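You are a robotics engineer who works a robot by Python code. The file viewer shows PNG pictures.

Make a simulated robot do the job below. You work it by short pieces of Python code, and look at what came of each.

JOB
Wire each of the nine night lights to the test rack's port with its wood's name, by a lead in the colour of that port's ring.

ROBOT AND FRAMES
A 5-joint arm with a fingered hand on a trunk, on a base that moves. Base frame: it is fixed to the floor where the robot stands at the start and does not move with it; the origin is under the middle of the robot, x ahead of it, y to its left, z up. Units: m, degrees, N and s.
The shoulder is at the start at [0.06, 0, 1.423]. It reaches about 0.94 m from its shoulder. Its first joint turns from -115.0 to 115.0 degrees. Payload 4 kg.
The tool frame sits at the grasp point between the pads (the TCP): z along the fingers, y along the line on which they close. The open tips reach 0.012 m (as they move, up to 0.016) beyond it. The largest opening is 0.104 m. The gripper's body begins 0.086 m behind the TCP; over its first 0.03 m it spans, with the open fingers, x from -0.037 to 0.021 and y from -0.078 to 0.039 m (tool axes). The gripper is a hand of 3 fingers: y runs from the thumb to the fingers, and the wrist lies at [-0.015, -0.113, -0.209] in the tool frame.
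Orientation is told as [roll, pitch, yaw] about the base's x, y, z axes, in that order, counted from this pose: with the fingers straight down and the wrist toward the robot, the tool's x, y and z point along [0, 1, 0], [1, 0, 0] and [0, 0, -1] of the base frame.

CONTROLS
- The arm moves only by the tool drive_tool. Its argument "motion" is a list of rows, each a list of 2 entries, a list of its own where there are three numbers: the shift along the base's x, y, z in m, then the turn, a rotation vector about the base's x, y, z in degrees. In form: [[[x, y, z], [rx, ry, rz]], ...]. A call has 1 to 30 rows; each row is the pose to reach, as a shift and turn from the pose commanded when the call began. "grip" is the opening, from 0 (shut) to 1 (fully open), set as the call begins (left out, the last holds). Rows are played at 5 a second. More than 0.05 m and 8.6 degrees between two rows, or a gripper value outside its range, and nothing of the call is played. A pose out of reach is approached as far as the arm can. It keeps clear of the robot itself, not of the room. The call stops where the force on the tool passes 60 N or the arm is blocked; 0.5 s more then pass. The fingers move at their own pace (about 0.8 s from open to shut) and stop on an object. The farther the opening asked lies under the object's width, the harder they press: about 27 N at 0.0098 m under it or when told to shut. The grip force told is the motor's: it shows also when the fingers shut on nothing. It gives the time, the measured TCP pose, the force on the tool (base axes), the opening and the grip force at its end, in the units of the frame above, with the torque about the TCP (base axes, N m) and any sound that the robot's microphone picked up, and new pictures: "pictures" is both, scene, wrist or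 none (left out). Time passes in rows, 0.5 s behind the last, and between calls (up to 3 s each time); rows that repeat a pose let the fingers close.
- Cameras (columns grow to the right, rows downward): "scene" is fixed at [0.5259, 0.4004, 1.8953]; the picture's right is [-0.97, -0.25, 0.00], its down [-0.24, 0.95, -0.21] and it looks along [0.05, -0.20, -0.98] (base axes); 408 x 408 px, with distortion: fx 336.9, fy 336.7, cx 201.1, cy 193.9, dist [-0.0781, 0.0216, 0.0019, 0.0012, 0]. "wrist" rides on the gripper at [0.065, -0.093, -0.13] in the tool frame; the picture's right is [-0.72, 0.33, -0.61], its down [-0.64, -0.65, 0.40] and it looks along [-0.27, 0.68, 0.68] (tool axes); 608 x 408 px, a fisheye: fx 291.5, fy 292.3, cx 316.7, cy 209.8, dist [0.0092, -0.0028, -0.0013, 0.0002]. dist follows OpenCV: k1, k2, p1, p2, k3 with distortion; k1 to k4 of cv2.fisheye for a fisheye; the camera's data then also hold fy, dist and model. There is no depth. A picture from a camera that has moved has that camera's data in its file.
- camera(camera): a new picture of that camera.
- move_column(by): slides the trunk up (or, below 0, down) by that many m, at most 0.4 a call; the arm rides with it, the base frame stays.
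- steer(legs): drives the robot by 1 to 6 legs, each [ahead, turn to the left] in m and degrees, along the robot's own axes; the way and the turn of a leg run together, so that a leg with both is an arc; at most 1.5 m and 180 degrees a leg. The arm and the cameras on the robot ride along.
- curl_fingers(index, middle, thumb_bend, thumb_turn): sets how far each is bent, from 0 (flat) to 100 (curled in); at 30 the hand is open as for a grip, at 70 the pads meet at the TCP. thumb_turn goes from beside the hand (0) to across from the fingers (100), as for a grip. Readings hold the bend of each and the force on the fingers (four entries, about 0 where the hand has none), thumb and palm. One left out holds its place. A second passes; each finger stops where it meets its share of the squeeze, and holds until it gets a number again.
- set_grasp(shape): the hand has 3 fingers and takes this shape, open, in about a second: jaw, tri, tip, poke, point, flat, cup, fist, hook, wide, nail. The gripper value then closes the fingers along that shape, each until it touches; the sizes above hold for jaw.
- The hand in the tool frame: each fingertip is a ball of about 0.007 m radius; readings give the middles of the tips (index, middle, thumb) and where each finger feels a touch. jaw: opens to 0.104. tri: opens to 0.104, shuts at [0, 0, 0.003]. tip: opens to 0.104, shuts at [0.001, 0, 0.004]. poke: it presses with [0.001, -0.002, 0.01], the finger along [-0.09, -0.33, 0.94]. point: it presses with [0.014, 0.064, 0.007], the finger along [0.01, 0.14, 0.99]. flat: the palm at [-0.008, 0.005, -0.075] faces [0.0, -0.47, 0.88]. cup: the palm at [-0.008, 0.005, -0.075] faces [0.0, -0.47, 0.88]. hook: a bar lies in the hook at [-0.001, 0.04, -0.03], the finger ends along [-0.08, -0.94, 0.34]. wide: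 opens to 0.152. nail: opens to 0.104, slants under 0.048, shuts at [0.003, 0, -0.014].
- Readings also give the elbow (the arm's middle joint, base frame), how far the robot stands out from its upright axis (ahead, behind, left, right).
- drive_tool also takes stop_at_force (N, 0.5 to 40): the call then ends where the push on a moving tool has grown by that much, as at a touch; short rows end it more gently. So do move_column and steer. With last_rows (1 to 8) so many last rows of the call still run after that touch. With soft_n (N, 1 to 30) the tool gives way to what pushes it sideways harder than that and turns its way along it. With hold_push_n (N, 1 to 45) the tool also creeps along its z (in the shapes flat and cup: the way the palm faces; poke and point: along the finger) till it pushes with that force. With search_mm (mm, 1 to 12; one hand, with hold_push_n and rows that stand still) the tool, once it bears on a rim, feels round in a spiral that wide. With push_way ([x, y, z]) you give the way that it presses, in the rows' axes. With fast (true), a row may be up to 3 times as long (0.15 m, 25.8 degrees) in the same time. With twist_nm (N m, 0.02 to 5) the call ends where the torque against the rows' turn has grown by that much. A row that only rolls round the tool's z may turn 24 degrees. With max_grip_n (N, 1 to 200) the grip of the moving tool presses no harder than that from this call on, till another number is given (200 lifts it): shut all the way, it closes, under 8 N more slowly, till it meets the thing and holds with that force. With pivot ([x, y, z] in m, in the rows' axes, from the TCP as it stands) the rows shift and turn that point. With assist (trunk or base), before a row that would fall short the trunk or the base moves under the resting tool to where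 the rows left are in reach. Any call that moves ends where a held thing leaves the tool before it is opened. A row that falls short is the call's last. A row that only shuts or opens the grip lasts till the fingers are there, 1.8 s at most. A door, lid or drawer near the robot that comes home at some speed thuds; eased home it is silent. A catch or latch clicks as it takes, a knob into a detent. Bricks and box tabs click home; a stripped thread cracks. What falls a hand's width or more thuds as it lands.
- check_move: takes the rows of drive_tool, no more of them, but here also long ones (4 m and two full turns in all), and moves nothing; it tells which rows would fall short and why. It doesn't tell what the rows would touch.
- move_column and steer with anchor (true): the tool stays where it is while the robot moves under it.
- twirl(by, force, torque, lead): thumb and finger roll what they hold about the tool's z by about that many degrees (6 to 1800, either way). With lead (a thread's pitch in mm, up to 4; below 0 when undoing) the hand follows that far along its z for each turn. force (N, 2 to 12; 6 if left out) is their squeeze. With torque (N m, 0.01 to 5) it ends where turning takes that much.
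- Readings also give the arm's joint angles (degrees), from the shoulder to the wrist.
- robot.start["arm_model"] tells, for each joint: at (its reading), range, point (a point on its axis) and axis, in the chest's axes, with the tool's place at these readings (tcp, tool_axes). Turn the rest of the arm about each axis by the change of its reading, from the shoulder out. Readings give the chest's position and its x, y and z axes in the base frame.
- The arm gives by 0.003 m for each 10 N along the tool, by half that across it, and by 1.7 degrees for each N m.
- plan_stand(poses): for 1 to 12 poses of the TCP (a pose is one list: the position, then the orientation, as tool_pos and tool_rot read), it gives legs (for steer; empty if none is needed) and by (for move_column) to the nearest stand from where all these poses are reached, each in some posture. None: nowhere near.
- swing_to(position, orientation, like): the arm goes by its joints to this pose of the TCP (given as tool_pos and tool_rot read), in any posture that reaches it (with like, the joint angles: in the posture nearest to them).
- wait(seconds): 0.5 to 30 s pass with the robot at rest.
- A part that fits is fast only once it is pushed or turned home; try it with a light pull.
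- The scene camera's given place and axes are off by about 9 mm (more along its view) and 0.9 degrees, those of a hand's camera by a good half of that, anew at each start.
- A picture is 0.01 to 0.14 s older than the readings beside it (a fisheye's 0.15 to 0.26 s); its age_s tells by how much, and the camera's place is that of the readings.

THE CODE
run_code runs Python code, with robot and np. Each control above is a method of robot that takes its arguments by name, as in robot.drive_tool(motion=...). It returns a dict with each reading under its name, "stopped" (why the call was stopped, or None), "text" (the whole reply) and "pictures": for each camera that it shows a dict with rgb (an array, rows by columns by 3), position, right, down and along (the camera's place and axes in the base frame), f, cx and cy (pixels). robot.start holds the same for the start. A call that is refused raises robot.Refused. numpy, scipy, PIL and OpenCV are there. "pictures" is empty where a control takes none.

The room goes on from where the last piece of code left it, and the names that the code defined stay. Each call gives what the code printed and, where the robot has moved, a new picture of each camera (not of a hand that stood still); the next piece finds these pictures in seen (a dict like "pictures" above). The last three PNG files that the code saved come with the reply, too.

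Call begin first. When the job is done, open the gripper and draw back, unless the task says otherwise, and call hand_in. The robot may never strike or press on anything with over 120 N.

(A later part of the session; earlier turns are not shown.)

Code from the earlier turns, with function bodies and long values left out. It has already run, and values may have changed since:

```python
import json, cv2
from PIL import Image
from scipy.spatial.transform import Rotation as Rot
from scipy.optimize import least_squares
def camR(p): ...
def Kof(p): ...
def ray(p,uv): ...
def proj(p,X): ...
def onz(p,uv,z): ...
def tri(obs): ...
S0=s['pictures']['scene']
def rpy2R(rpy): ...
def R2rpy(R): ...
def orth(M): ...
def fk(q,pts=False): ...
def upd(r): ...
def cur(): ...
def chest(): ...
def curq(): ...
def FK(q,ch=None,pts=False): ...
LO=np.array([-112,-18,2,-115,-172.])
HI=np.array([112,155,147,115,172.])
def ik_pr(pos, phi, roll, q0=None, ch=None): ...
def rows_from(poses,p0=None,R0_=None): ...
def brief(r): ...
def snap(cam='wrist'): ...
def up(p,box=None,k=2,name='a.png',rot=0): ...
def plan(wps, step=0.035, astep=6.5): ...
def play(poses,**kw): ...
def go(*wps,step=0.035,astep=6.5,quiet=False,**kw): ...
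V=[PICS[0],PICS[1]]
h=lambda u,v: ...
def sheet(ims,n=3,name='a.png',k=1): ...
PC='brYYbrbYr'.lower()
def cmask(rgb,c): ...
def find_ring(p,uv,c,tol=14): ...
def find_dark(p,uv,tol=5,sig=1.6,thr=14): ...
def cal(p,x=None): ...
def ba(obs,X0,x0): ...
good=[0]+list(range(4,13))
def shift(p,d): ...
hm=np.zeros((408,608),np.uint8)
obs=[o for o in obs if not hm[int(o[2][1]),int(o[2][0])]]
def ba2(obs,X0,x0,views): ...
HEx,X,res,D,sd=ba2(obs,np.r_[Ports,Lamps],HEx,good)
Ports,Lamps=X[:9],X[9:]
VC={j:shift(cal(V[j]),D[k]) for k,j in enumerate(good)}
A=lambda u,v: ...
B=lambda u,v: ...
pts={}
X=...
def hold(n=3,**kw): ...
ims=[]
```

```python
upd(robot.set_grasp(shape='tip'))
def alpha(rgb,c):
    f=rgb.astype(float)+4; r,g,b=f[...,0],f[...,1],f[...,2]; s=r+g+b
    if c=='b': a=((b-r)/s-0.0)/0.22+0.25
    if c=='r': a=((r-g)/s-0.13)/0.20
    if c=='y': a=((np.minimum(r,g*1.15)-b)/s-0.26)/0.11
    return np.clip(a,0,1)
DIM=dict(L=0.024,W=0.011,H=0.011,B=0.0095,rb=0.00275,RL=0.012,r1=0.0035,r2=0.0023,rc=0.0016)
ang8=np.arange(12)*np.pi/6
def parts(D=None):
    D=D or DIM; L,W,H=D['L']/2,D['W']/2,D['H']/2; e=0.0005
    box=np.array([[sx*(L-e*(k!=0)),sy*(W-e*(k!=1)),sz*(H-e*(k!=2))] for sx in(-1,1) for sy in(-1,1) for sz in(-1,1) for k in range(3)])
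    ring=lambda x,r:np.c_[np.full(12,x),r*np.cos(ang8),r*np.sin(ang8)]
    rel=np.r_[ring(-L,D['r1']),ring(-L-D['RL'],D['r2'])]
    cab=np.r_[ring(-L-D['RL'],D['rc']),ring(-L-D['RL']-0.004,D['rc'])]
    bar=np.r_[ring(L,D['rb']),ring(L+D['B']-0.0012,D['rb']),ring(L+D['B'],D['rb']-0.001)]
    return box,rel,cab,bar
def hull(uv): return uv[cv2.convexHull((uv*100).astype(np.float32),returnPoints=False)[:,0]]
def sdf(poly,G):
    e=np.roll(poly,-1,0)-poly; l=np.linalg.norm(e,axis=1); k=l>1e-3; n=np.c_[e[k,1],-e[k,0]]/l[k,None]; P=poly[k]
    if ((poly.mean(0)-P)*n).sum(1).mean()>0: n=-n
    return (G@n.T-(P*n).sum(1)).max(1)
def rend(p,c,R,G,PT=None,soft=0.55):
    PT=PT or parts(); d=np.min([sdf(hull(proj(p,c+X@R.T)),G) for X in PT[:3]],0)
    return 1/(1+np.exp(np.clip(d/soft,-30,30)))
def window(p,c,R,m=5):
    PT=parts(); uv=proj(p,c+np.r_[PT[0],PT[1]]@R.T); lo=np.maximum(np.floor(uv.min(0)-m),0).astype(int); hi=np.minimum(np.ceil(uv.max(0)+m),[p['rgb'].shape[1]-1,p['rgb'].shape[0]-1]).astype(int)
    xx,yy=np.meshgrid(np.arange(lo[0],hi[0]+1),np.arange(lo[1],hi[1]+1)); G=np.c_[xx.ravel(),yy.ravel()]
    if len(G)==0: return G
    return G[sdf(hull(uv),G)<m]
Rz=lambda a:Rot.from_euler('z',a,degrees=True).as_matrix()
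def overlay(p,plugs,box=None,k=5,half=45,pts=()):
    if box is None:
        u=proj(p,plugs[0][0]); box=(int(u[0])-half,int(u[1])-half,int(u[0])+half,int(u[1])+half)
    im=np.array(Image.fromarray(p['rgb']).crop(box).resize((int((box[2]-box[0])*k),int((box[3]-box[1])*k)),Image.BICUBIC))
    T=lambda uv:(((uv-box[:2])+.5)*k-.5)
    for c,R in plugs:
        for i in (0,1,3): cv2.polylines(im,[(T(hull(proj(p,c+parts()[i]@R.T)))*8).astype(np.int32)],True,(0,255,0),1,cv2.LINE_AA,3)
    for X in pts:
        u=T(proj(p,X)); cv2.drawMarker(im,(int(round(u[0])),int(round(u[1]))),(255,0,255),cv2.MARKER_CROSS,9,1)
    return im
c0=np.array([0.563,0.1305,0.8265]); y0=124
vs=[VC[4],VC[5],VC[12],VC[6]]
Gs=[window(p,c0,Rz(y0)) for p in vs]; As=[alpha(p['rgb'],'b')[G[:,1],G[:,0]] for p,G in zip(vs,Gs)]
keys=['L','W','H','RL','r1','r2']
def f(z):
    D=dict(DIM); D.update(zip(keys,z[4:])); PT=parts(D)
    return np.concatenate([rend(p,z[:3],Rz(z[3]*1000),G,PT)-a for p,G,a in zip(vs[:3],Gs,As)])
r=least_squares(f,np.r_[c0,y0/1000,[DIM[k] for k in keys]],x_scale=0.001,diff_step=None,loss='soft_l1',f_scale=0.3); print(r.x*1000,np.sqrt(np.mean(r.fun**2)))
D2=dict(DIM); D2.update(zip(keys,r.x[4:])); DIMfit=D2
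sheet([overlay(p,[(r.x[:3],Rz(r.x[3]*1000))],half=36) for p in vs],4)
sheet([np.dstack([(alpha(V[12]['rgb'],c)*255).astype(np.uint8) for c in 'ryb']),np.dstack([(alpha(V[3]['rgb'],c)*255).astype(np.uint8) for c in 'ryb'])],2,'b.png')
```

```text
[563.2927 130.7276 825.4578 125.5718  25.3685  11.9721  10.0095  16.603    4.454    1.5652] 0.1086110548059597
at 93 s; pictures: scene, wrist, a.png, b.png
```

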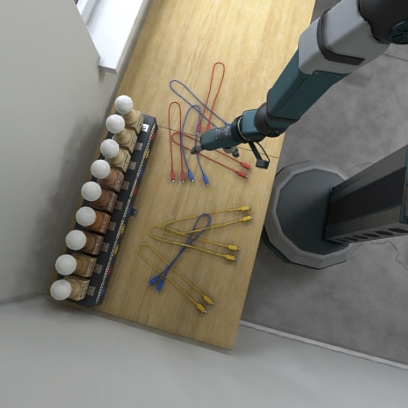

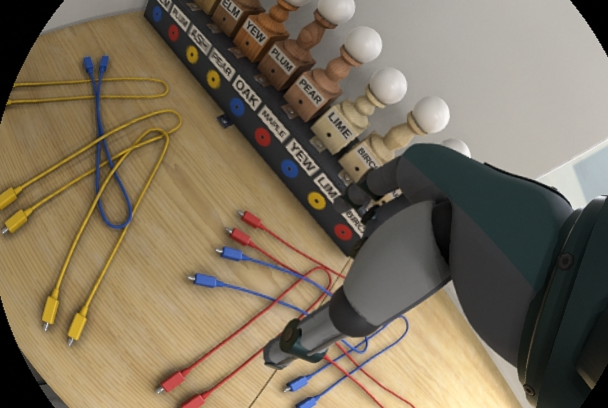

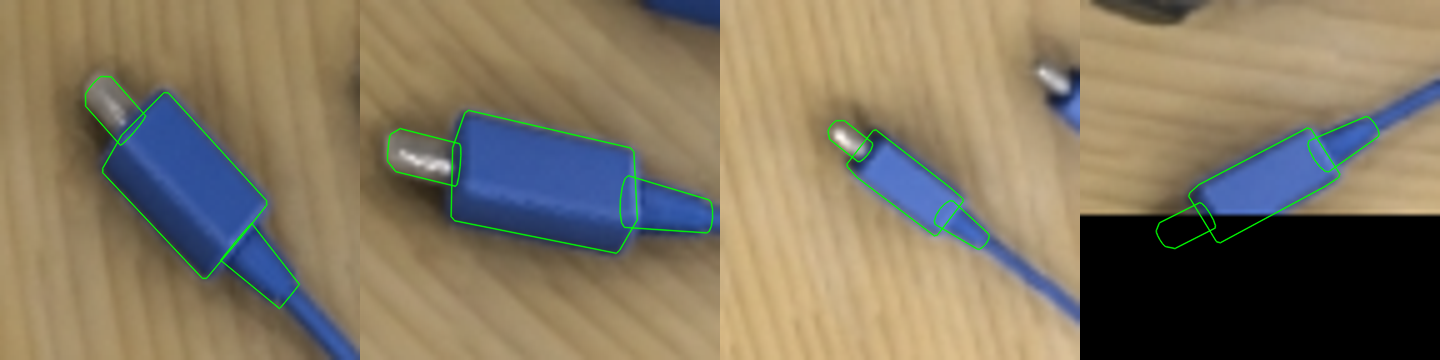

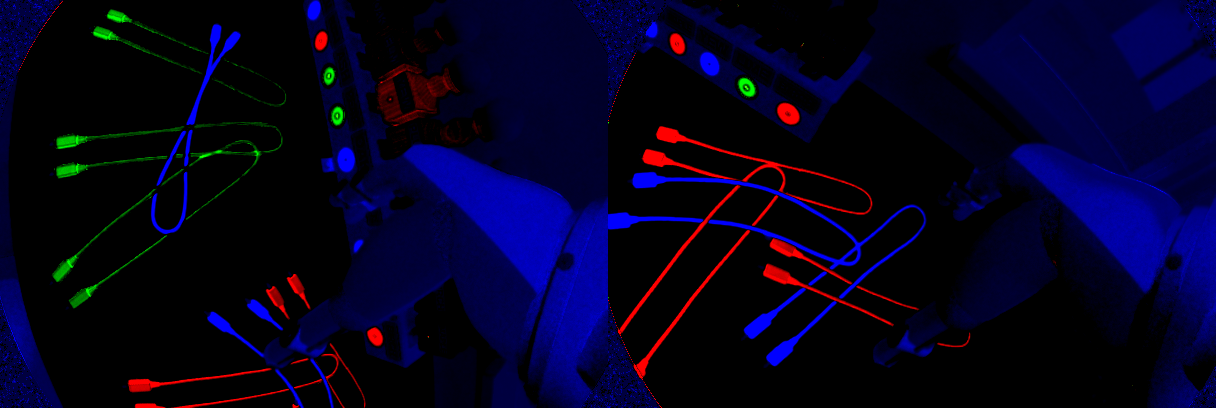

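```python
def ch(rgb):
    f=rgb.astype(float)+4; r,g,b=f[...,0],f[...,1],f[...,2]; s=r+g+b
    return (b-r)/s,(r-g)/s,(np.minimum(r,g*1.15)-b)/s,(b-g)/s
im=V[12]['rgb']
for n,(u,v) in dict(y1=(68,142),y2=(66,171),y3=(64,269),y4=(116,15),tab=(100,220),tab2=(250,60),shadow=(66,150),red=(140,385),blue=(218,321),hand=(480,190),rack=(345,200)).items(): print(n,im[v,u],np.array(ch(im[v,u])))
def alpha(rgb,c):
    f=rgb.astype(float)+4; r,g,b=f[...,0],f[...,1],f[...,2]; s=r+g+b
    if c=='b': a=np.minimum(((b-r)/s+0.03)/0.24,((b-g)/s+0.04)/0.18)*np.clip((b-35)/15,0,1); a=np.where((b-g)/s<0.03,np.minimum(a,0.3)*((b-r)/s<0.05)*(b>70),a)
    if c=='r': a=((r-g)/s-0.12)/0.26
    if c=='y': a=((np.minimum(r,g*1.15)-b)/s-0.235)/0.10
    return np.clip(a,0,1)
TZ=0.8205
DIM.update(L=0.0245,W=0.0115,H=0.0105,RL=0.012,r1=0.0038,r2=0.0023)
def fit_table(ps,c,yaw,col,free_z=False,it=2):
    c=np.array([c[0],c[1],TZ+DIM['H']/2]); PT=parts()
    for k in range(it):
        Gs=[window(p,c,Rz(yaw),6 if k==0 else 4) for p in ps]; As=[alpha(p['rgb'],col)[G[:,1],G[:,0]] for p,G in zip(ps,Gs)]
        soft=1.5 if k==0 and it>1 else 0.55
        def f(z):
            cc=c+np.array([z[0],z[1],z[3] if free_z else 0])*1e-3
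            return np.concatenate([rend(p,cc,Rz(yaw+z[2]*3),G,PT,soft)-a for p,G,a in zip(ps,Gs,As)])
        r=least_squares(f,np.zeros(4),loss='soft_l1',f_scale=0.3,max_nfev=30,diff_step=None)
        z=r.x; c=c+np.array([z[0],z[1],z[3] if free_z else 0])*1e-3; yaw+=z[2]*3
    return c,yaw%360,np.sqrt(np.mean(r.fun**2))
init={'Y1a':(12,(116,15),(104,12),'y'),'Y1b':(12,(103,33),(88,27),'y'),'B1a':(12,(216,32),(218,21),'b'),'B1b':(12,(232,39),(240,29),'b'),
'Y2a':(12,(68,141),(50,143),'y'),'Y2b':(12,(67,171),(50,173),'y'),'Y3a':(12,(64,269),(52,283),'y'),'Y3b':(12,(80,297),(66,308),'y'),
'B2a':(12,(218,321),(206,311),'b'),'B2b':(12,(258,309),(246,299),'b'),'R2a':(12,(276,297),(268,284),'r'),'R2b':(12,(296,283),(290,270),'r'),
'R1a':(12,(140,385),(122,386),'r'),'R3a':(4,(168,320),(156,303),'r'),'R3b':(4,(186,299),(177,280),'r'),'B3a':(4,(124,364),(99,366),'b')}
PL={}; ims=[]
for n,(j,uv,tip,col) in init.items():
    p=VC[j]; c=onz(p,uv,0.826); t=onz(p,tip,0.826); yaw=np.degrees(np.arctan2(*(t-c)[1::-1]))
    c,yaw,e=fit_table([p],c,yaw,col); PL[n]=(c,yaw); print(n,c,round(yaw),round(e,2)); ims.append(overlay(p,[(c,Rz(yaw))],half=28,k=3))
sheet(ims,8)
```

```text
y1 [192 155  39] [-0.3844  0.093   0.3514 -0.2915]
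y2 [198 160  43] [-0.3753  0.092   0.3429 -0.2833]
y3 [220 179  53] [-0.3599  0.0884  0.3307 -0.2716]
y4 [183 147  39] [-0.378   0.0945  0.3429 -0.2835]
tab [169 145 102] [-0.1565  0.0561  0.1527 -0.1005]
tab2 [140 117  78] [-0.1787  0.0663  0.1647 -0.1124]
shadow [107  89  61] [-0.171   0.0669  0.1559 -0.1041]
red [213  92  90] [-0.3022  0.2973  0.0403 -0.0049]
blue [ 85 118 198] [ 0.2736 -0.0799 -0.2736  0.1937]
hand [42 59 59] [ 0.0988 -0.0988 -0.0988  0.    ]
rack [42 44 40] [-0.0145 -0.0145  0.0145 -0.029 ]
Y1a [0.483  0.5227 0.8257] 154 0.13
Y1b [0.4675 0.4945 0.8257] 153 0.15
B1a [0.62   0.4911 0.8257] 78 0.15
B1b [0.6436 0.4816 0.8257] 55 0.15
Y2a [0.4308 0.3551 0.8257] 180 0.14
Y2b [0.4297 0.3236 0.8257] 181 0.14
Y3a [0.4076 0.2236 0.8257] 210 0.15
Y3b [0.42   0.1932 0.8257] 201 0.18
B2a [0.5642 0.1299 0.8257] 126 0.1
B2b [0.6148 0.1296 0.8257] 124 0.11
R2a [0.6399 0.1377 0.8257] 108 0.29
R2b [0.6715 0.1441 0.8257] 109 0.25
R1a [0.4514 0.0839 0.8257] 167 0.17
R3a [ 0.5992 -0.0411  0.8257] 95 0.38
R3b [ 0.6281 -0.0358  0.8257] 93 0.32
B3a [ 0.5453 -0.0428  0.8257] 151 0.12
at 93 s; pictures: a.png
```

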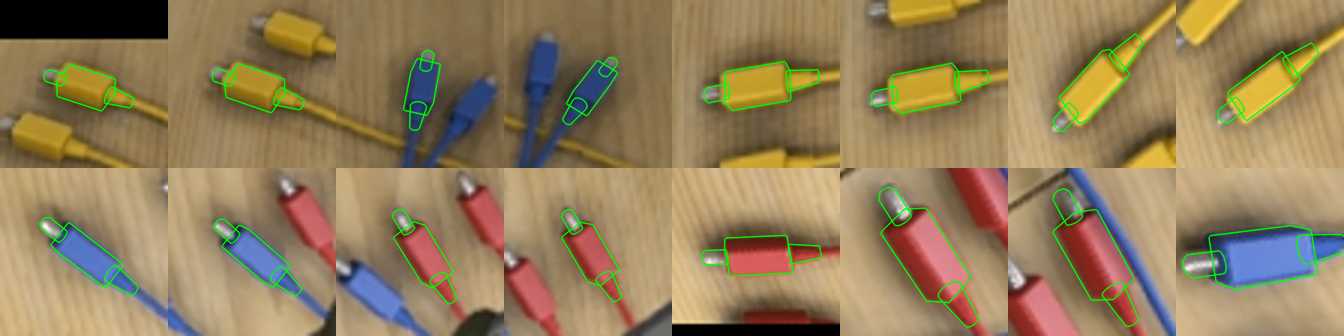

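```python
def alpha(rgb,c):
    f=rgb.astype(float)+4; r,g,b=f[...,0],f[...,1],f[...,2]; s=r+g+b
    if c=='b': a=np.minimum(((b-r)/s+0.03)/0.22,((b-g)/s+0.02)/0.13)*np.clip((b-35)/15,0,1); a=np.where((b-g)/s<0.04,0,a)
    if c=='r': a=((r-2*g+b)/s-0.035)/0.16
    if c=='y': a=((np.minimum(r,g*1.15)-b)/s-0.215)/0.10
    return np.clip(a,0,1)
for n,(j,uv,tip,col) in init.items():
    c,yaw,e=fit_table([VC[j]],*PL[n],col); PL[n]=(c,yaw)
Z=lambda u,v:(30+(u+.5)/4-.5,40+(v+.5)/4-.5)
sc={'Y1a':Z(684,1072),'Y1b':Z(712,1040),'B1a':Z(518,985),'B1b':Z(492,965),'Y2a':Z(802,870),'Y2b':Z(812,830),'Y3a':Z(868,715),'Y3b':Z(859,674),'B2a':Z(704,558),'B2b':Z(643,545),'R2a':Z(611,543),'R2b':Z(570,543),'R1a':Z(850,538),'R3a':Z(709,355),'B3a':Z(773,372)}
Xs=np.array([PL[n][0] for n in sc]); Us=np.array(list(sc.values()))
r=least_squares(lambda d:np.r_[(proj(shift(S0,d),Xs)-Us).ravel()/0.4,d[:3]/0.008,d[3:]/0.012],np.zeros(6),x_scale=0.01); SCd=r.x; print(r.x,r.fun[:-6].reshape(-1,2).std(0)*0.4)
def scal(p): return shift(p,SCd)
def topview(p,x0=0.34,x1=0.86,y0=-0.36,y1=0.66,res=0.001,z=0.824,grid=True):
    ys=np.arange(y1,y0,-res); xs=np.arange(x1,x0,-res); Y,X=np.meshgrid(ys,xs)
    uv=proj(p,np.dstack([X,Y,np.full_like(X,z)])).astype(np.float32)
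    im=cv2.remap(p['rgb'],uv[...,0],uv[...,1],cv2.INTER_CUBIC)
    if grid:
        for x in np.arange(np.ceil(x0*20)/20,x1,0.05):
            v=int((x1-x)/res); cv2.line(im,(0,v),(8,v),(255,255,255),1); cv2.putText(im,f'{x:.2f}',(9,v+4),0,0.35,(255,255,255),1)
            for y in np.arange(np.ceil(y0*20)/20,y1,0.05): cv2.circle(im,(int((y1-y)/res),v),1,(255,255,255),-1)
        for y in np.arange(np.ceil(y0*20)/20,y1,0.05):
            u=int((y1-y)/res); cv2.putText(im,f'{y:.2f}',(u-14,im.shape[0]-4),0,0.35,(255,255,255),1)
    return im
up(topview(scal(S0),res=0.0008),None,1,'a.png')
print(robot.start['text'][-300:])
```

```text
[-0.0038  0.0029 -0.0089 -0.0039  0.0099 -0.0057] [0.2551 0.2733]
 0.0, 52.6, 0.0, -115.2, 5.3]
elbow: [0.1757, 0.0879, 1.1154]
trunk travel left (down, up): [-0.936, 0.054]
robot x, y, heading: [0.0013, -0.0013, 0.3]
stands out: [0.33, 0.286, 0.326, 0.326]
chest position: [0.0004, 0.0, 1.4232]
chest axes: [[1.0, 0.0, 0.0], [0.0, 1.0, -0.0001], [0.0, 0.0001, 1.0]]
at 93 s; pictures: a.png
```

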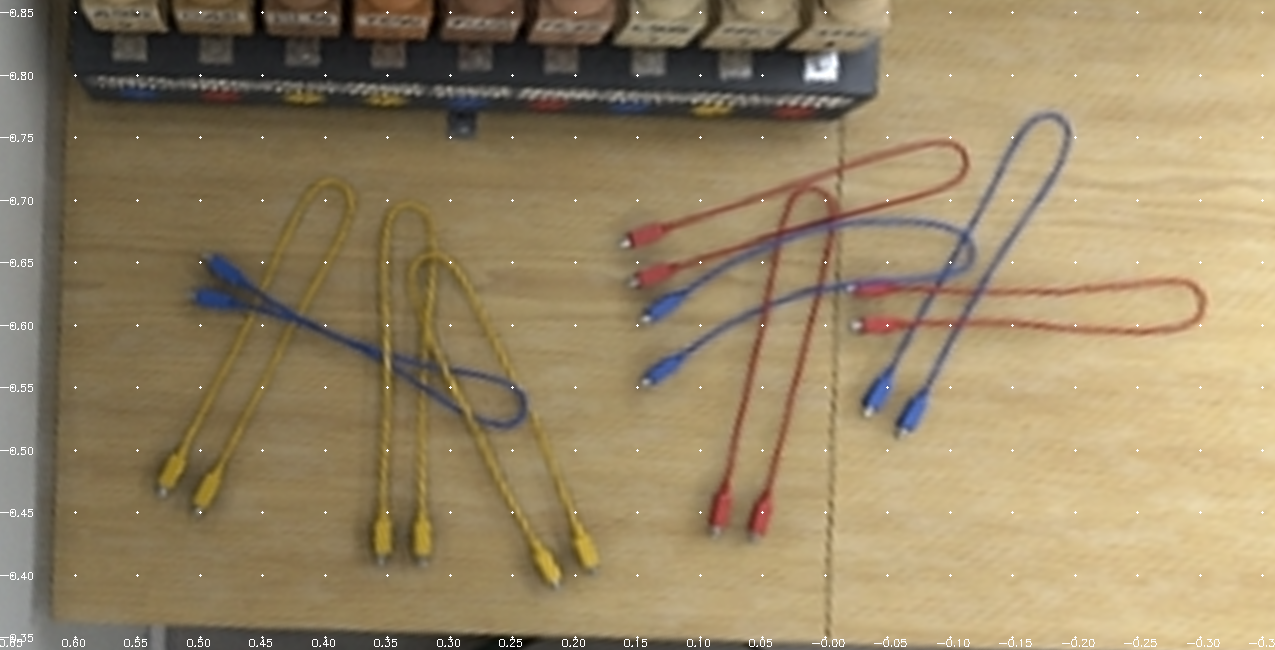

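```python
go(((0.46,0.0,1.08),143,0),quiet=True)
r=upd(robot.steer(legs=[[0,-90],[-0.25,0],[0,115]])); print(r['text'])
```

```text
t: 107.5
tool_pos: [0.4228, 0.4334, 1.0788]
tool_rot: [-0.2, 0.1, 21.3]
ft_force: [0.3, 0.7, 0.1]
ft_torque: [0.0, 0.01, 0.0]
width: 0.0911
grip_force: 0.0
shape: tip
bend: [31.0, 93.0, 34.0, 98.0]
finger forces: [0.0, 0.1, 0.0, 0.0, 0.1, 0.1]
fingertips: [[0.0008, 0.0582, 0.0023], [-0.0092, -0.0039, -0.0468], [-0.0004, -0.059, 0.002]]
joint angles: [2.5, 43.5, 0.0, 138.3, 0.0, -38.7, -0.1]
elbow: [0.2966, 0.3683, 1.6456]
trunk travel left (down, up): [-0.936, 0.054]
robot x, y, heading: [-0.0005, 0.2521, 23.6]
stands out: [0.528, 0.286, 0.326, 0.326]
chest position: [-0.0005, 0.2484, 1.4214]
chest axes: [[0.916, 0.4011, 0.0], [-0.4011, 0.916, -0.0002], [-0.0001, 0.0001, 1.0]]
at 108 s; pictures: scene, wrist
```

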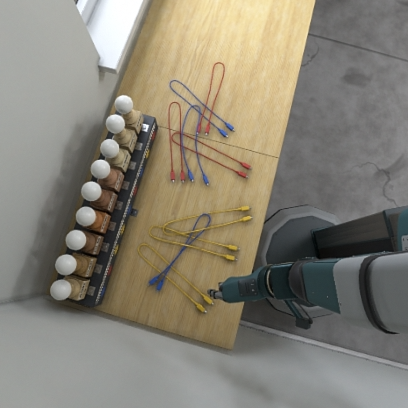

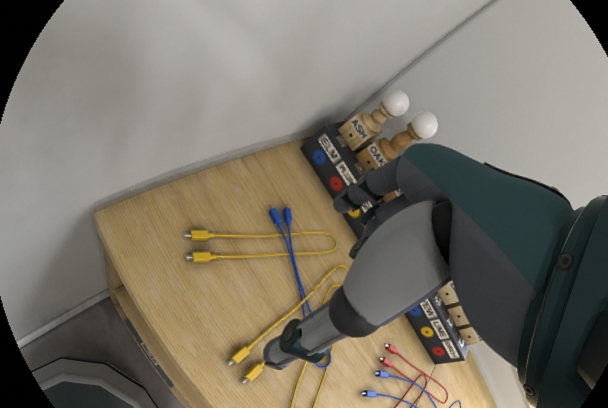

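```python
AX=np.array([0,0.6019,0.7986]); PIN=np.array([0.0,0.0,0.0035])
def unit(v): v=np.array(v,float); return v/np.linalg.norm(v)
def dirv(yaw,pitch=0): a,b=np.radians([yaw,pitch]); return np.array([np.cos(a)*np.cos(b),np.sin(a)*np.cos(b),np.sin(b)])
yawof=lambda v:float(np.degrees(np.arctan2(v[1],v[0])))
wrap=lambda a:(a+180)%360-180
WR=np.array([-0.0149,-0.113,-0.209])
def ik_full(p,R,ch=None):
    # analytic: joints for a pose on the 5-dof manifold
    c,C=ch or chest(); w=C.T@(p+R@WR-c)-np.array([0.06,0,0]); az=np.arctan2(w[1],w[0]); e=np.array([np.cos(az),np.sin(az),0]); l=np.array([-e[1],e[0],0]); Rc=C.T@R
    a=Rc@AX; phi=np.degrees(np.arctan2(a@e,a[2]))%360; x=Rc[:,0]; roll=np.degrees(np.arctan2(x@np.cross(a,l),x@l))
    r=np.hypot(w[0],w[1]); L1=np.hypot(0.3394,0.0374); L2=np.hypot(0.3546,0.0374); o1=np.degrees(np.arctan2(0.0374,0.3394)); o2=np.degrees(np.arctan2(0.0374,0.3546))
    D=np.hypot(r,w[2]); ce=(D*D-L1*L1-L2*L2)/(2*L1*L2)
    if abs(ce)>1: return None
    b=np.arccos(ce); t=np.arctan2(r,w[2])-np.arctan2(L2*np.sin(b),L1+L2*np.cos(b))
    q2=np.degrees(t)-o1; q4=np.degrees(b)+o1+o2
    return np.array([-np.degrees(az),q2,q4,phi-q2-q4,roll])
def frame(a,b):
    a=unit(a); n=unit(np.cross(a,b)); return np.array([a,n,np.cross(a,n)]).T
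def pose_axis(P,d,b,u,ch=None):
    # tool point b at P, tool vector u along d, roll axis pointing down-ish
    c,C=ch or chest(); sh=c+C@np.array([0.06,0,0]); u=unit(u); d=unit(d); cb=AX@u; w=np.array(P,float)
    for i in range(12):
        e=unit(np.r_[(w-sh)[:2],0]); de,dz=d@e,d[2]; m=np.hypot(de,dz)
        if abs(cb)>m*0.9999: return None
        t0=np.arctan2(dz,de); t=[t0+s_*np.arccos(cb/m) for s_ in(1,-1)]; t=min(t,key=np.sin)
        a=e*np.cos(t)+np.array([0,0,np.sin(t)]); R=frame(d,a)@frame(u,AX).T; p=P-R@b; w=p+R@WR
    return p,R
def okq(q,m=3): return q is not None and (q>LO+m).all() and (q<HI-m).all() and q[2]>20
HS=[((0,0.028,-0.011),.009),((0.002,0.040,-0.036),.010),((0.005,0.028,-0.075),.014),((-0.01,0.024,-0.03),.011),((-0.013,0.028,-0.072),.014),((0,-0.027,-0.02),.010),((0,-0.04,-0.05),.014),((-0.002,-0.04,-0.09),.024),((-0.008,0.005,-0.09),.03),((-0.008,-0.04,-0.115),.033),
    (tuple(WR+0.11*AX),.036),(tuple(WR+0.06*AX),.045),(tuple(WR),.055),((0.068,-0.1,-0.138),.03)]
HC=np.array([h_[0] for h_ in HS]); HR=np.array([h_[1] for h_ in HS])
def rack():
    t=unit(np.r_[(Ports[0]+Lamps[0]-Ports[8]-Lamps[8])[:2],0]); return np.array([t[1],-t[0],0]),t
NRM,TAN=rack()
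def sdbox(X,lo,hi):
    d=np.maximum(lo-X,X-hi); return np.linalg.norm(np.maximum(d,0),axis=-1)+np.minimum(d.max(-1),0)
def clear(p,R,det=False):
    X=p+HC@R.T; Y=np.c_[(X-Ports[4])@NRM,(X-Ports[4])@TAN,X[:,2]]
    ds={'table':X[:,2]-TZ-HR,'rack':sdbox(Y,np.array([0,-.302,0.8]),np.array([.1,.302,0.902]))-HR,'lamps':sdbox(Y,np.array([.032,-.285,0.9]),np.array([.09,.285,1.09]))-HR,'wall':0.335-Y[:,1]-HR}
    if det: return {k:(round(v.min(),3),int(v.argmin())) for k,v in ds.items()}
    return min(v.min() for v in ds.values())
q=curq(); print(q,ik_full(*FK(q)))
c,C=chest(); CH=(np.array([c[0],c[1],1.25]),C)
for th in (30,40,50):
  u=np.array([np.cos(np.radians(th)),0,np.sin(np.radians(th))])
  for nm,T in (('P0',Ports[0]),('P4',Ports[4]),('P8',Ports[8]),('L0',Lamps[0]),('L8',Lamps[8])):
    p,R=pose_axis(T-NRM*0.014,NRM,PIN,u,CH); print(th,nm,ik_full(p,R,CH),round(np.degrees(np.arcsin(R[2,1]))),clear(p,R,True))
```

```text
[  2.5  43.5 138.3 -38.7  -0.1] [  2.4919  43.5326 138.2061 -38.6361  -0.0938]
30 P0 [  3.7994  81.3675  51.3753  21.8709 132.5796] -51 {'table': (np.float64(0.008), 0), 'rack': (np.float64(0.012), 0), 'lamps': (np.float64(0.028), 13), 'wall': (np.float64(0.067), 5)}
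30 P4 [ 24.614   72.7413  69.1294  14.5996 109.7663] -41 {'table': (np.float64(0.013), 0), 'rack': (np.float64(0.012), 0), 'lamps': (np.float64(0.028), 13), 'wall': (np.float64(0.312), 12)}
30 P8 [45.4792 78.8242 54.8891 21.0947 86.914 ] -32 {'table': (np.float64(0.018), 0), 'rack': (np.float64(0.012), 0), 'lamps': (np.float64(0.028), 13), 'wall': (np.float64(0.533), 12)}
30 L0 [  4.7051  77.8091  45.137   31.8312 131.578 ] -50 {'table': (np.float64(0.081), 0), 'rack': (np.float64(-0.001), 0), 'lamps': (np.float64(-0.002), 13), 'wall': (np.float64(0.067), 5)}
30 L8 [44.6185 75.4462 48.2738 31.234  87.8648] -32 {'table': (np.float64(0.09), 0), 'rack': (np.float64(0.009), 0), 'lamps': (np.float64(0.002), 13), 'wall': (np.float64(0.535), 12)}
40 P0 [  3.3064  79.544   60.2496   6.6304 142.5112] -58 {'table': (np.float64(0.004), 1), 'rack': (np.float64(0.014), 0), 'lamps': (np.float64(0.053), 5), 'wall': (np.float64(0.069), 5)}
40 P4 [ 24.2834  71.8439  75.956    1.3162 117.8263] -45 {'table': (np.float64(0.01), 0), 'rack': (np.float64(0.014), 0), 'lamps': (np.float64(0.053), 5), 'wall': (np.float64(0.309), 12)}
40 P8 [45.3539 76.4614 64.4991  5.8908 93.0865] -32 {'table': (np.float64(0.017), 0), 'rack': (np.float64(0.014), 0), 'lamps': (np.float64(0.054), 5), 'wall': (np.float64(0.521), 12)}
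40 L0 [  4.2395  74.2495  56.8284  15.5874 141.3931] -58 {'table': (np.float64(0.077), 1), 'rack': (np.float64(-0.005), 0), 'lamps': (np.float64(0.014), 0), 'wall': (np.float64(0.069), 5)}
40 L8 [44.4915 71.4299 60.4769 15.1462 94.1156] -32 {'table': (np.float64(0.089), 0), 'rack': (np.float64(0.007), 0), 'lamps': (np.float64(0.014), 0), 'wall': (np.float64(0.523), 12)}
50 P0 [  2.6754  79.9511  65.1327  -6.5414 154.5742] -68 {'table': (np.float64(-0.006), 1), 'rack': (np.float64(0.016), 0), 'lamps': (np.float64(0.056), 5), 'wall': (np.float64(0.072), 5)}
50 P4 [ 23.8398  72.4315  80.3164 -10.4706 127.3306] -51 {'table': (np.float64(0.007), 0), 'rack': (np.float64(0.016), 0), 'lamps': (np.float64(0.056), 5), 'wall': (np.float64(0.305), 12)}
50 P8 [ 45.1734  76.3154  70.3927  -7.3215 100.0259] -33 {'table': (np.float64(0.015), 0), 'rack': (np.float64(0.016), 0), 'lamps': (np.float64(0.057), 5), 'wall': (np.float64(0.51), 12)}
50 L0 [  3.6432  73.4888  63.5536   1.8433 153.287 ] -67 {'table': (np.float64(0.067), 1), 'rack': (np.float64(-0.009), 0), 'lamps': (np.float64(0.016), 0), 'wall': (np.float64(0.072), 5)}
50 L8 [ 44.3096  70.1302  68.0908   1.4281 101.1621] -34 {'table': (np.float64(0.086), 0), 'rack': (np.float64(0.005), 0), 'lamps': (np.float64(0.015), 0), 'wall': (np.float64(0.513), 12)}
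at 108 s; pictures: none, as the robot has not moved
```

```python
def RK(n,t,z): return Ports[4]*[1,1,0]+NRM*n+TAN*t+np.array([0,0,z])
ims=[]
for j,box in ((4,(200,90,360,240)),(5,(200,160,360,310)),(8,(130,80,290,230))):
    pts=[RK(0,t,z) for t in (-.3,.3,-.25,.25,-.2,.2) for z in (TZ,0.902)]+[RK(.032,s_*(t+dt),z) for s_ in(1,-1) for t in (.2565,.192) for dt in(-.026,.026) for z in (0.902,0.96)]+[RK(.021,s_*t,0.905) for s_ in(1,-1) for t in (.2565,.192,.128)]
    ims.append(overlay(VC[j],[],box,4,pts=pts))
sheet(ims,3)
go(((0.50,0.30,1.15),143,0),quiet=True)
r=upd(robot.move_column(by=-0.16)); brief(r); print(r['chest position'])
```

```text
t 114.4 stop None pos [0.4985, 0.3005, 0.9903] rot [0.1, 0.0, 1.5] F [0.1, -0.3, 0.0] T [0.0, -0.03, 0.02] w 0.0911 gf 0.0 q [ 21.9  31.  134.5 -22.5   0.2]
[-0.0002, 0.2496, 1.2619]
at 115 s; pictures: scene, wrist, a.png
```

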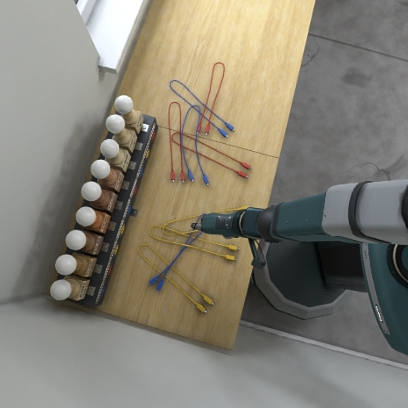

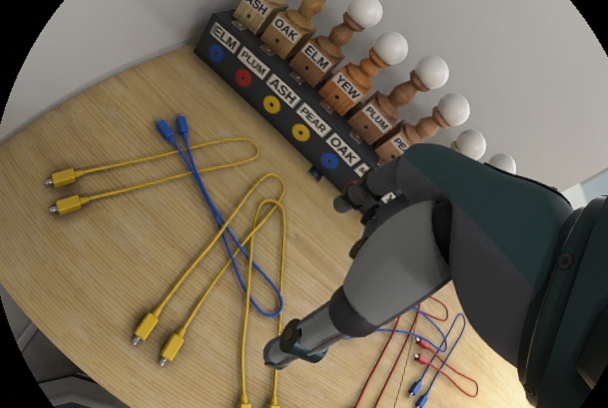

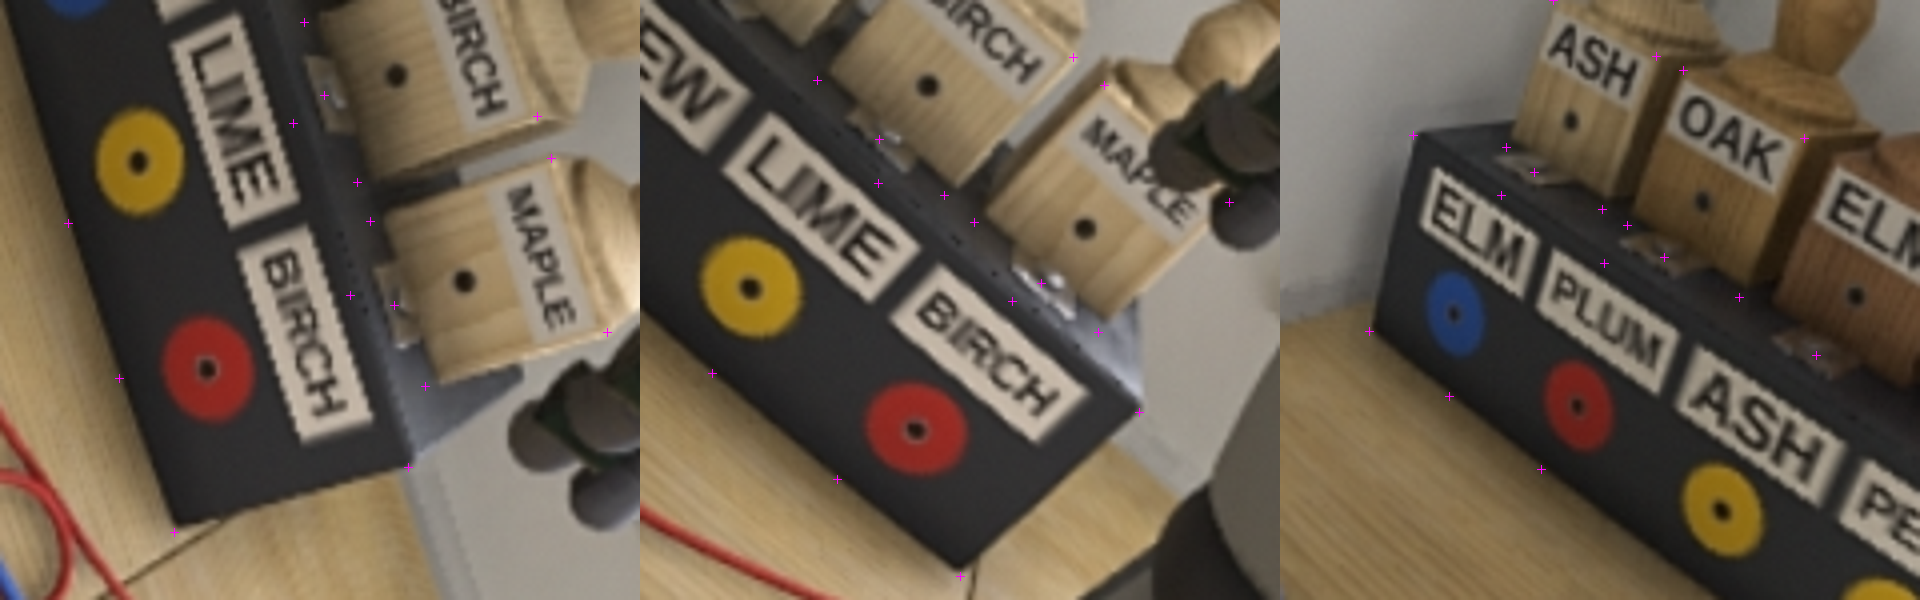

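```python
hold(2,grip=0.11)
go(((0.52,0.30,1.25),110,45),((0.60,0.32,1.56),90,90),quiet=True); robot.wait(seconds=0.7)
ps=scal(snap('scene')); pw=cal(snap()); p,R=cur(); print(R)
def planeview(pc,p,R,x=0.0,res=0.0003,zr=(-0.26,0.03),yr=(-0.18,0.07)):
    zs=np.arange(zr[0],zr[1],res); ys=np.arange(yr[1],yr[0],-res); Zg,Yg=np.meshgrid(zs,ys)
    uv=proj(pc,p+np.dstack([np.full_like(Zg,x),Yg,Zg])@R.T).astype(np.float32); im=cv2.remap(pc['rgb'],uv[...,0],uv[...,1],cv2.INTER_CUBIC)
    T=lambda y,z:(int((z-zr[0])/res),int((yr[1]-y)/res))
    for z in np.arange(np.ceil(zr[0]*50)/50,zr[1],0.02):
        for y in np.arange(np.ceil(yr[0]*50)/50,yr[1],0.02): cv2.circle(im,T(y,z),1,(255,255,255),-1)
    for c,rr in HS+[((0,0.0128,0.004),.007),((0,-0.0125,0.003),.007)]: cv2.circle(im,T(c[1],c[2]),int(rr/res),(0,255,0),1)
    return im
up(planeview(ps,p,R),None,1,'a.png'); up(planeview(pw,p,R,0.002,0.0002,(-0.09,0.03),(-0.06,0.07)),None,1,'b.png')
```

```text
Traceback (most recent call last):
  File "code23", line 3, in <module>
    go(((0.52,0.30,1.25),110,45),((0.60,0.32,1.56),90,90),quiet=True); robot.wait(seconds=0.7)
    ~~^^^^^^^^^^^^^^^^^^^^^^^^^^^^^^^^^^^^^^^^^^^^^^^^^^^^^^^^^^^^^^^
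  File "code6", line 32, in go
    poses,qs=plan(wps,step,astep); r=play(poses,**kw)
             ~~~~^^^^^^^^^^^^^^^^
  File "code6", line 21, in plan
    if e>1e-4 or abs(q[3])>115: raise Exception(f'unreachable {p+(P-p)*a} e={e} q={q}')
                                ^^^^^^^^^^^^^^^^^^^^^^^^^^^^^^^^^^^^^^^^^^^^^^^^^^^^^^^
Exception: unreachable [0.5152 0.3001 1.1922] e=0.0029885626791293944 q=[ 24.307    1.1975 147.     -30.8641  35.0444]
at 119 s; pictures: scene, wrist
```

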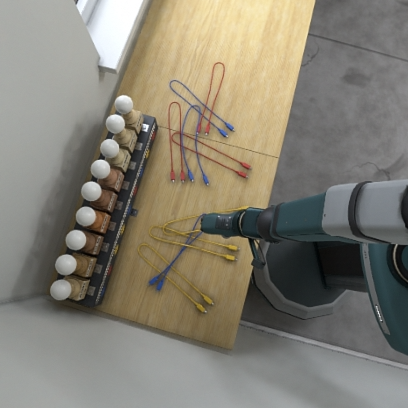

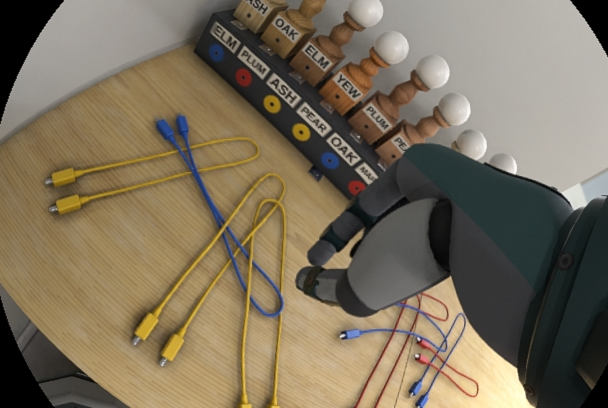

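```python
go(((0.62,0.30,1.20),115,45),((0.64,0.32,1.56),90,90),quiet=True); robot.wait(seconds=0.7)
ps=scal(snap('scene')); pw=cal(snap()); p,R=cur(); print(R)
def planeview(pc,p,R,x=0.0,res=0.0003,zr=(-0.26,0.03),yr=(-0.18,0.07)):
    zs=np.arange(zr[0],zr[1],res); ys=np.arange(yr[1],yr[0],-res); Zg,Yg=np.meshgrid(zs,ys)
    uv=proj(pc,p+np.dstack([np.full_like(Zg,x),Yg,Zg])@R.T).astype(np.float32); im=cv2.remap(pc['rgb'],uv[...,0],uv[...,1],cv2.INTER_CUBIC)
    T=lambda y,z:(int((z-zr[0])/res),int((yr[1]-y)/res))
    for z in np.arange(np.ceil(zr[0]*50)/50,zr[1],0.02):
        for y in np.arange(np.ceil(yr[0]*50)/50,yr[1],0.02): cv2.circle(im,T(y,z),1,(255,255,255),-1)
    for c,rr in HS+[((0,0.0128,0.004),.007),((0,-0.0125,0.003),.007)]: cv2.circle(im,T(c[1],c[2]),int(rr/res),(0,255,0),1)
    return im
up(planeview(ps,p,R),None,1,'a.png'); up(planeview(pw,p,R,0.002,0.0002,(-0.09,0.03),(-0.06,0.07)),None,1,'b.png')
```

```text
[[ 0.0035  0.617   0.7869]
 [-0.0017 -0.7869  0.617 ]
 [ 1.     -0.0035 -0.0017]]
at 124 s; pictures: scene, wrist, a.png, b.png
```

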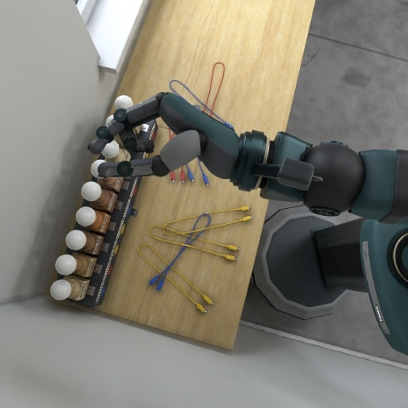

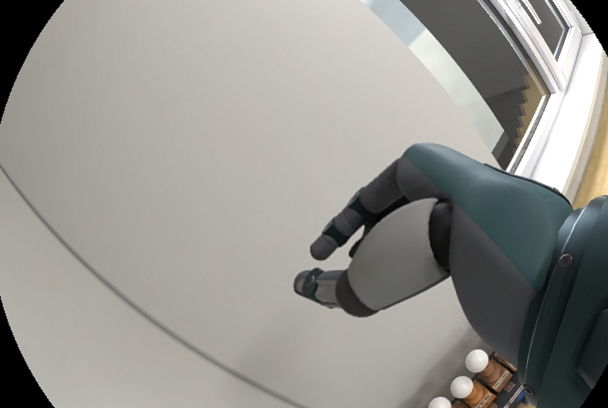

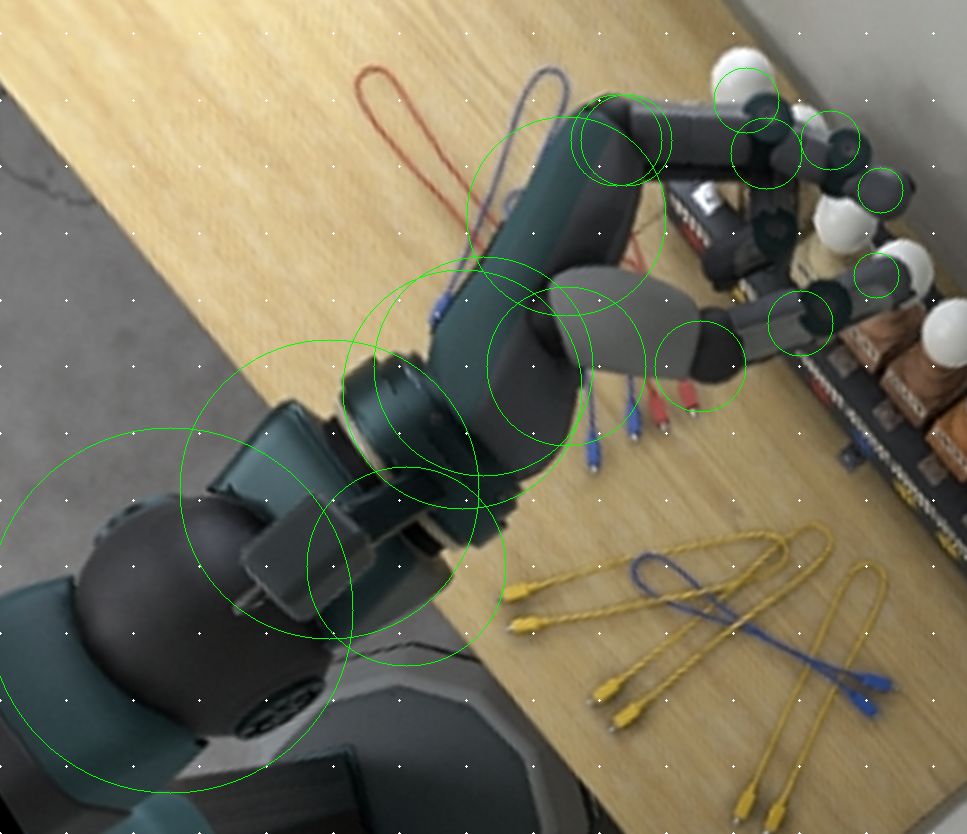

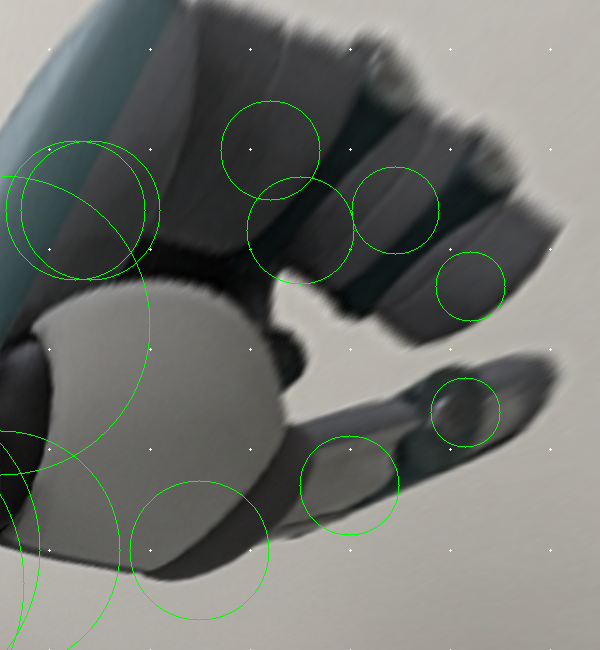

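```python
HS=[((0,0.025,-0.008),.0085),((0.002,0.033,-0.031),.0095),((0.005,0.029,-0.075),.013),((-0.01,0.03,-0.032),.0095),((-0.013,0.028,-0.072),.014),((0,-0.022,-0.014),.0085),((0,-0.034,-0.046),.012),((-0.002,-0.035,-0.085),.022),((-0.008,0.005,-0.09),.026),((-0.008,-0.04,-0.115),.033),
    (tuple(WR+0.11*AX),.034),(tuple(WR+0.06*AX),.042),(tuple(WR),.05),((0.072,-0.1,-0.14),.024)]
HC=np.array([h_[0] for h_ in HS]); HR=np.array([h_[1] for h_ in HS])
go(((0.62,0.30,1.20),115,45),((0.55,0.28,0.98),135,20),quiet=True)
def uvec(tau,sg=1,de=0):
    t,dl=np.radians([tau,de]); return np.array([sg*np.cos(t)*np.cos(dl),np.sin(dl),sg*np.sin(t)*np.cos(dl)])
def picks(c,yaw,sg,taus,des=(0,),gmax=14):
    out=[]
    for tau in taus:
        for de in des:
            r=pose_axis(np.r_[c[:2],TZ+0.0075],dirv(yaw),PIN,uvec(tau,sg,de))
            if r is None: continue
            q=ik_full(*r); g=np.degrees(np.arcsin(r[1][2,1]))
            if okq(q) and abs(g)<=gmax and clear(*r)>0.0: out.append((abs(g)+0.7*abs(de),tau,de,round(g,1),q))
    return sorted(out,key=lambda o:o[0])
for n,(c,yaw) in PL.items():
    print(n,round(yaw),'psi',round(yawof(c-[0.055,0.274,0])))
    for sg in(1,-1):
        o=picks(c,yaw,sg,range(-45,56,5),gmax=20)
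        if o: print('    ',sg,[(x[1],x[3]) for x in o[:5]],o[0][4].round())
```

```text
Y1a 154 psi 30
     1 [(-30, np.float64(3.0)), (-25, np.float64(-4.8)), (-20, np.float64(-11.9)), (-35, np.float64(13.2)), (-15, np.float64(-18.4))] [ -8.  65. 118. -52. -42.]
     -1 [(-30, np.float64(-3.7)), (-25, np.float64(-9.7)), (-20, np.float64(-15.3))] [ -5.  89.  43.  92. 133.]
Y1b 153 psi 28
     1 [(-30, np.float64(1.3)), (-25, np.float64(-6.1)), (-35, np.float64(11.1)), (-20, np.float64(-12.8)), (-15, np.float64(-19.1))] [ -6.  65. 122. -54. -43.]
     -1 [(-35, np.float64(0.6)), (-30, np.float64(-5.6)), (-25, np.float64(-11.2)), (-20, np.float64(-16.4))] [ -2.  90.  42.  97. 131.]
B1a 78 psi 21
     1 [(25, np.float64(-1.1)), (30, np.float64(8.2)), (20, np.float64(-9.1)), (15, np.float64(-16.4))] [  6.  69.  96. -28.  39.]
B1b 55 psi 19
     1 [(55, np.float64(-6.8)), (50, np.float64(-9.5)), (45, np.float64(-12.2)), (40, np.float64(-14.7)), (35, np.float64(-17.3))] [  8.  78.  96. -51.  73.]
Y2a 180 psi 12
Y2b 181 psi 8
Y3a 210 psi -8
     -1 [(40, np.float64(-2.4)), (35, np.float64(-11.2)), (30, np.float64(-15.2)), (25, np.float64(-18.8))] [ 35.  77. 137. -84.  61.]
Y3b 201 psi -13
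     -1 [(50, np.float64(3.7)), (45, np.float64(-10.6)), (40, np.float64(-14.8)), (35, np.float64(-17.5))] [ 34.  85. 131. -97.  67.]
B2a 126 psi -16
     1 [(-45, np.float64(-9.4)), (-40, np.float64(-12.5)), (-35, np.float64(-15.5)), (-30, np.float64(-18.5))] [ 36.  67. 112. -49. -67.]
B2b 124 psi -14
     1 [(-45, np.float64(-4.6)), (-40, np.float64(-8.6)), (-35, np.float64(-12.3)), (-30, np.float64(-15.9)), (-25, np.float64(-19.3))] [ 35.  70. 104. -46. -63.]
R2a 108 psi -13
     1 [(-25, np.float64(-0.5)), (-20, np.float64(-8.7)), (-30, np.float64(9.2)), (-15, np.float64(-16.2))] [ 36.  68.  95. -26. -38.]
     -1 [(-15, np.float64(-18.0))] [ 38.  91.  31.  81. 141.]
R2b 108 psi -12
     1 [(-25, np.float64(1.1)), (-20, np.float64(-7.6)), (-30, np.float64(11.4)), (-15, np.float64(-15.4))] [ 34.  70.  89. -24. -37.]
R1a 168 psi -26
R3a 94 psi -30
     1 [(-30, np.float64(2.1)), (-25, np.float64(-5.5)), (-35, np.float64(11.3)), (-20, np.float64(-12.3)), (-15, np.float64(-18.7))] [ 52.  70.  91. -30. -42.]
R3b 89 psi -28
     1 [(-20, np.float64(-4.3)), (-25, np.float64(5.8)), (-15, np.float64(-13.1)), (-30, np.float64(18.7))] [ 51.  72.  79.  -8. -34.]
B3a 151 psi -33
at 128 s; pictures: scene, wrist
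```

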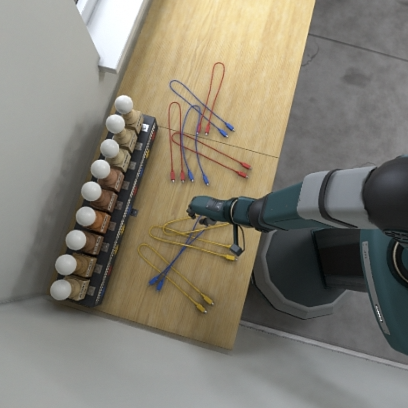

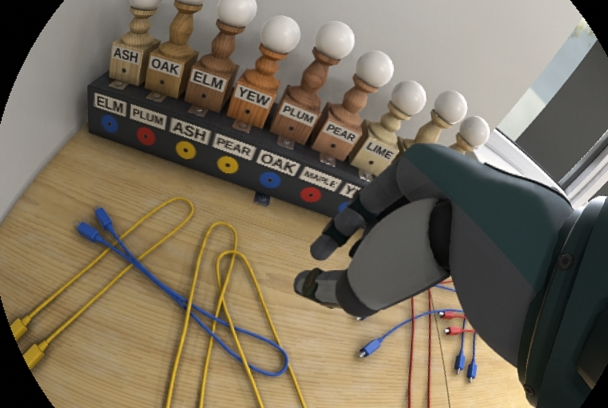

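```python
c,yaw=PL['Y3a']
for tau in (35,40,45,50,55):
    r=pose_axis(np.r_[c[:2],TZ+0.0075],dirv(yaw),PIN,uvec(tau,1)); print(tau,ik_full(*r),np.degrees(np.arcsin(r[1][2,1])),clear(*r,True))
def hand_mask(extra=0):
    m=np.zeros((408,608),np.uint8); cv2.fillPoly(m,[np.array([(303,250),(325,215),(360,180),(405,138),(500,150),(608,185),(608,408),(500,408),(440,300),(350,325),(290,300),(288,268)])],1); return m
HM=hand_mask()
def features(p,tol=5):
    o=[]
    for i in range(9):
        uv=proj(p,Ports[i])
        if not(8<uv[0]<600 and 8<uv[1]<400) or (p['position']-Ports[i])@NRM>-0.02: continue
        b=find_ring(p,uv,PC[i],tol)
        if b:
            ring=Ports[i]+0.0145*(np.cos(ang8)[:,None]*TAN+np.sin(ang8)[:,None]*[0,0,1]); pr=proj(p,ring); M=cv2.moments(pr.astype(np.float32))
            if 0.7<b[2]/abs(M['m00'])<1.35: o.append((i,b[1]-(np.array([M['m10'],M['m01']])/M['m00']-uv)))
    for i in range(9):
        uv=proj(p,Lamps[i])
        if not(16<uv[0]<590 and 16<uv[1]<390) or HM[int(uv[1]),int(uv[0])]: continue
        b=find_dark(p,uv,tol,1.5,12)
        if b is not None: o.append((9+i,b[0]))
    return o
def resect(p,tol=5,sp=0.0008,sr=0.002,verb=False):
    o=features(p,tol)
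    if len(o)<2: return p,o,np.zeros(6)
    X=np.r_[Ports,Lamps][[i for i,_ in o]]; U=np.array([u for _,u in o])
    r=least_squares(lambda d:np.r_[(proj(shift(p,d),X)-U).ravel()/0.2,d[:3]/sp,d[3:]/sr],np.zeros(6),x_scale=0.001,loss='soft_l1',f_scale=2)
    if verb: print('resect',[i for i,_ in o],'d mm',r.x[:3]*1e3,'deg',np.degrees(r.x[3:]),'res',np.abs(r.fun[:-6]).max()*0.2)
    return shift(p,r.x),o,r.x
def look():
    upd(robot.wait(seconds=0.5)); return cal(snap())
p=look(); _=resect(p,6,0.004,0.01,True)
```

```text
35 [  25.1996   69.5355   90.4926   52.6948 -103.8286] -23.77779701826094 {'table': (np.float64(-0.002), 0), 'rack': (np.float64(0.21), 12), 'lamps': (np.float64(0.211), 12), 'wall': (np.float64(0.322), 12)}
40 [  25.2413   72.7436   85.0292   59.5338 -101.4824] -22.48284255389487 {'table': (np.float64(-0.002), 0), 'rack': (np.float64(0.19), 12), 'lamps': (np.float64(0.195), 12), 'wall': (np.float64(0.322), 12)}
45 [ 25.2939  76.198   79.3448  66.3015 -99.1313] -21.337156611918335 {'table': (np.float64(-0.003), 0), 'rack': (np.float64(0.17), 12), 'lamps': (np.float64(0.179), 12), 'wall': (np.float64(0.323), 12)}
50 [ 25.3582  79.8906  73.4131  73.0175 -96.7451] -20.35651307368851 {'table': (np.float64(-0.003), 0), 'rack': (np.float64(0.151), 12), 'lamps': (np.float64(0.165), 12), 'wall': (np.float64(0.323), 12)}
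55 [ 25.436   83.8229  67.1911  79.7026 -94.2868] -19.56732149535214 {'table': (np.float64(-0.003), 0), 'rack': (np.float64(0.133), 12), 'lamps': (np.float64(0.153), 12), 'wall': (np.float64(0.324), 12)}
resect [0, 2, 3, 4, 9, 10, 11, 12, 13, 14, 15] d mm [-1.0512 -0.906  -1.7759] deg [-0.0036 -0.3091  0.141 ] res 0.19394461864987989
at 128 s; pictures: scene, wrist
```

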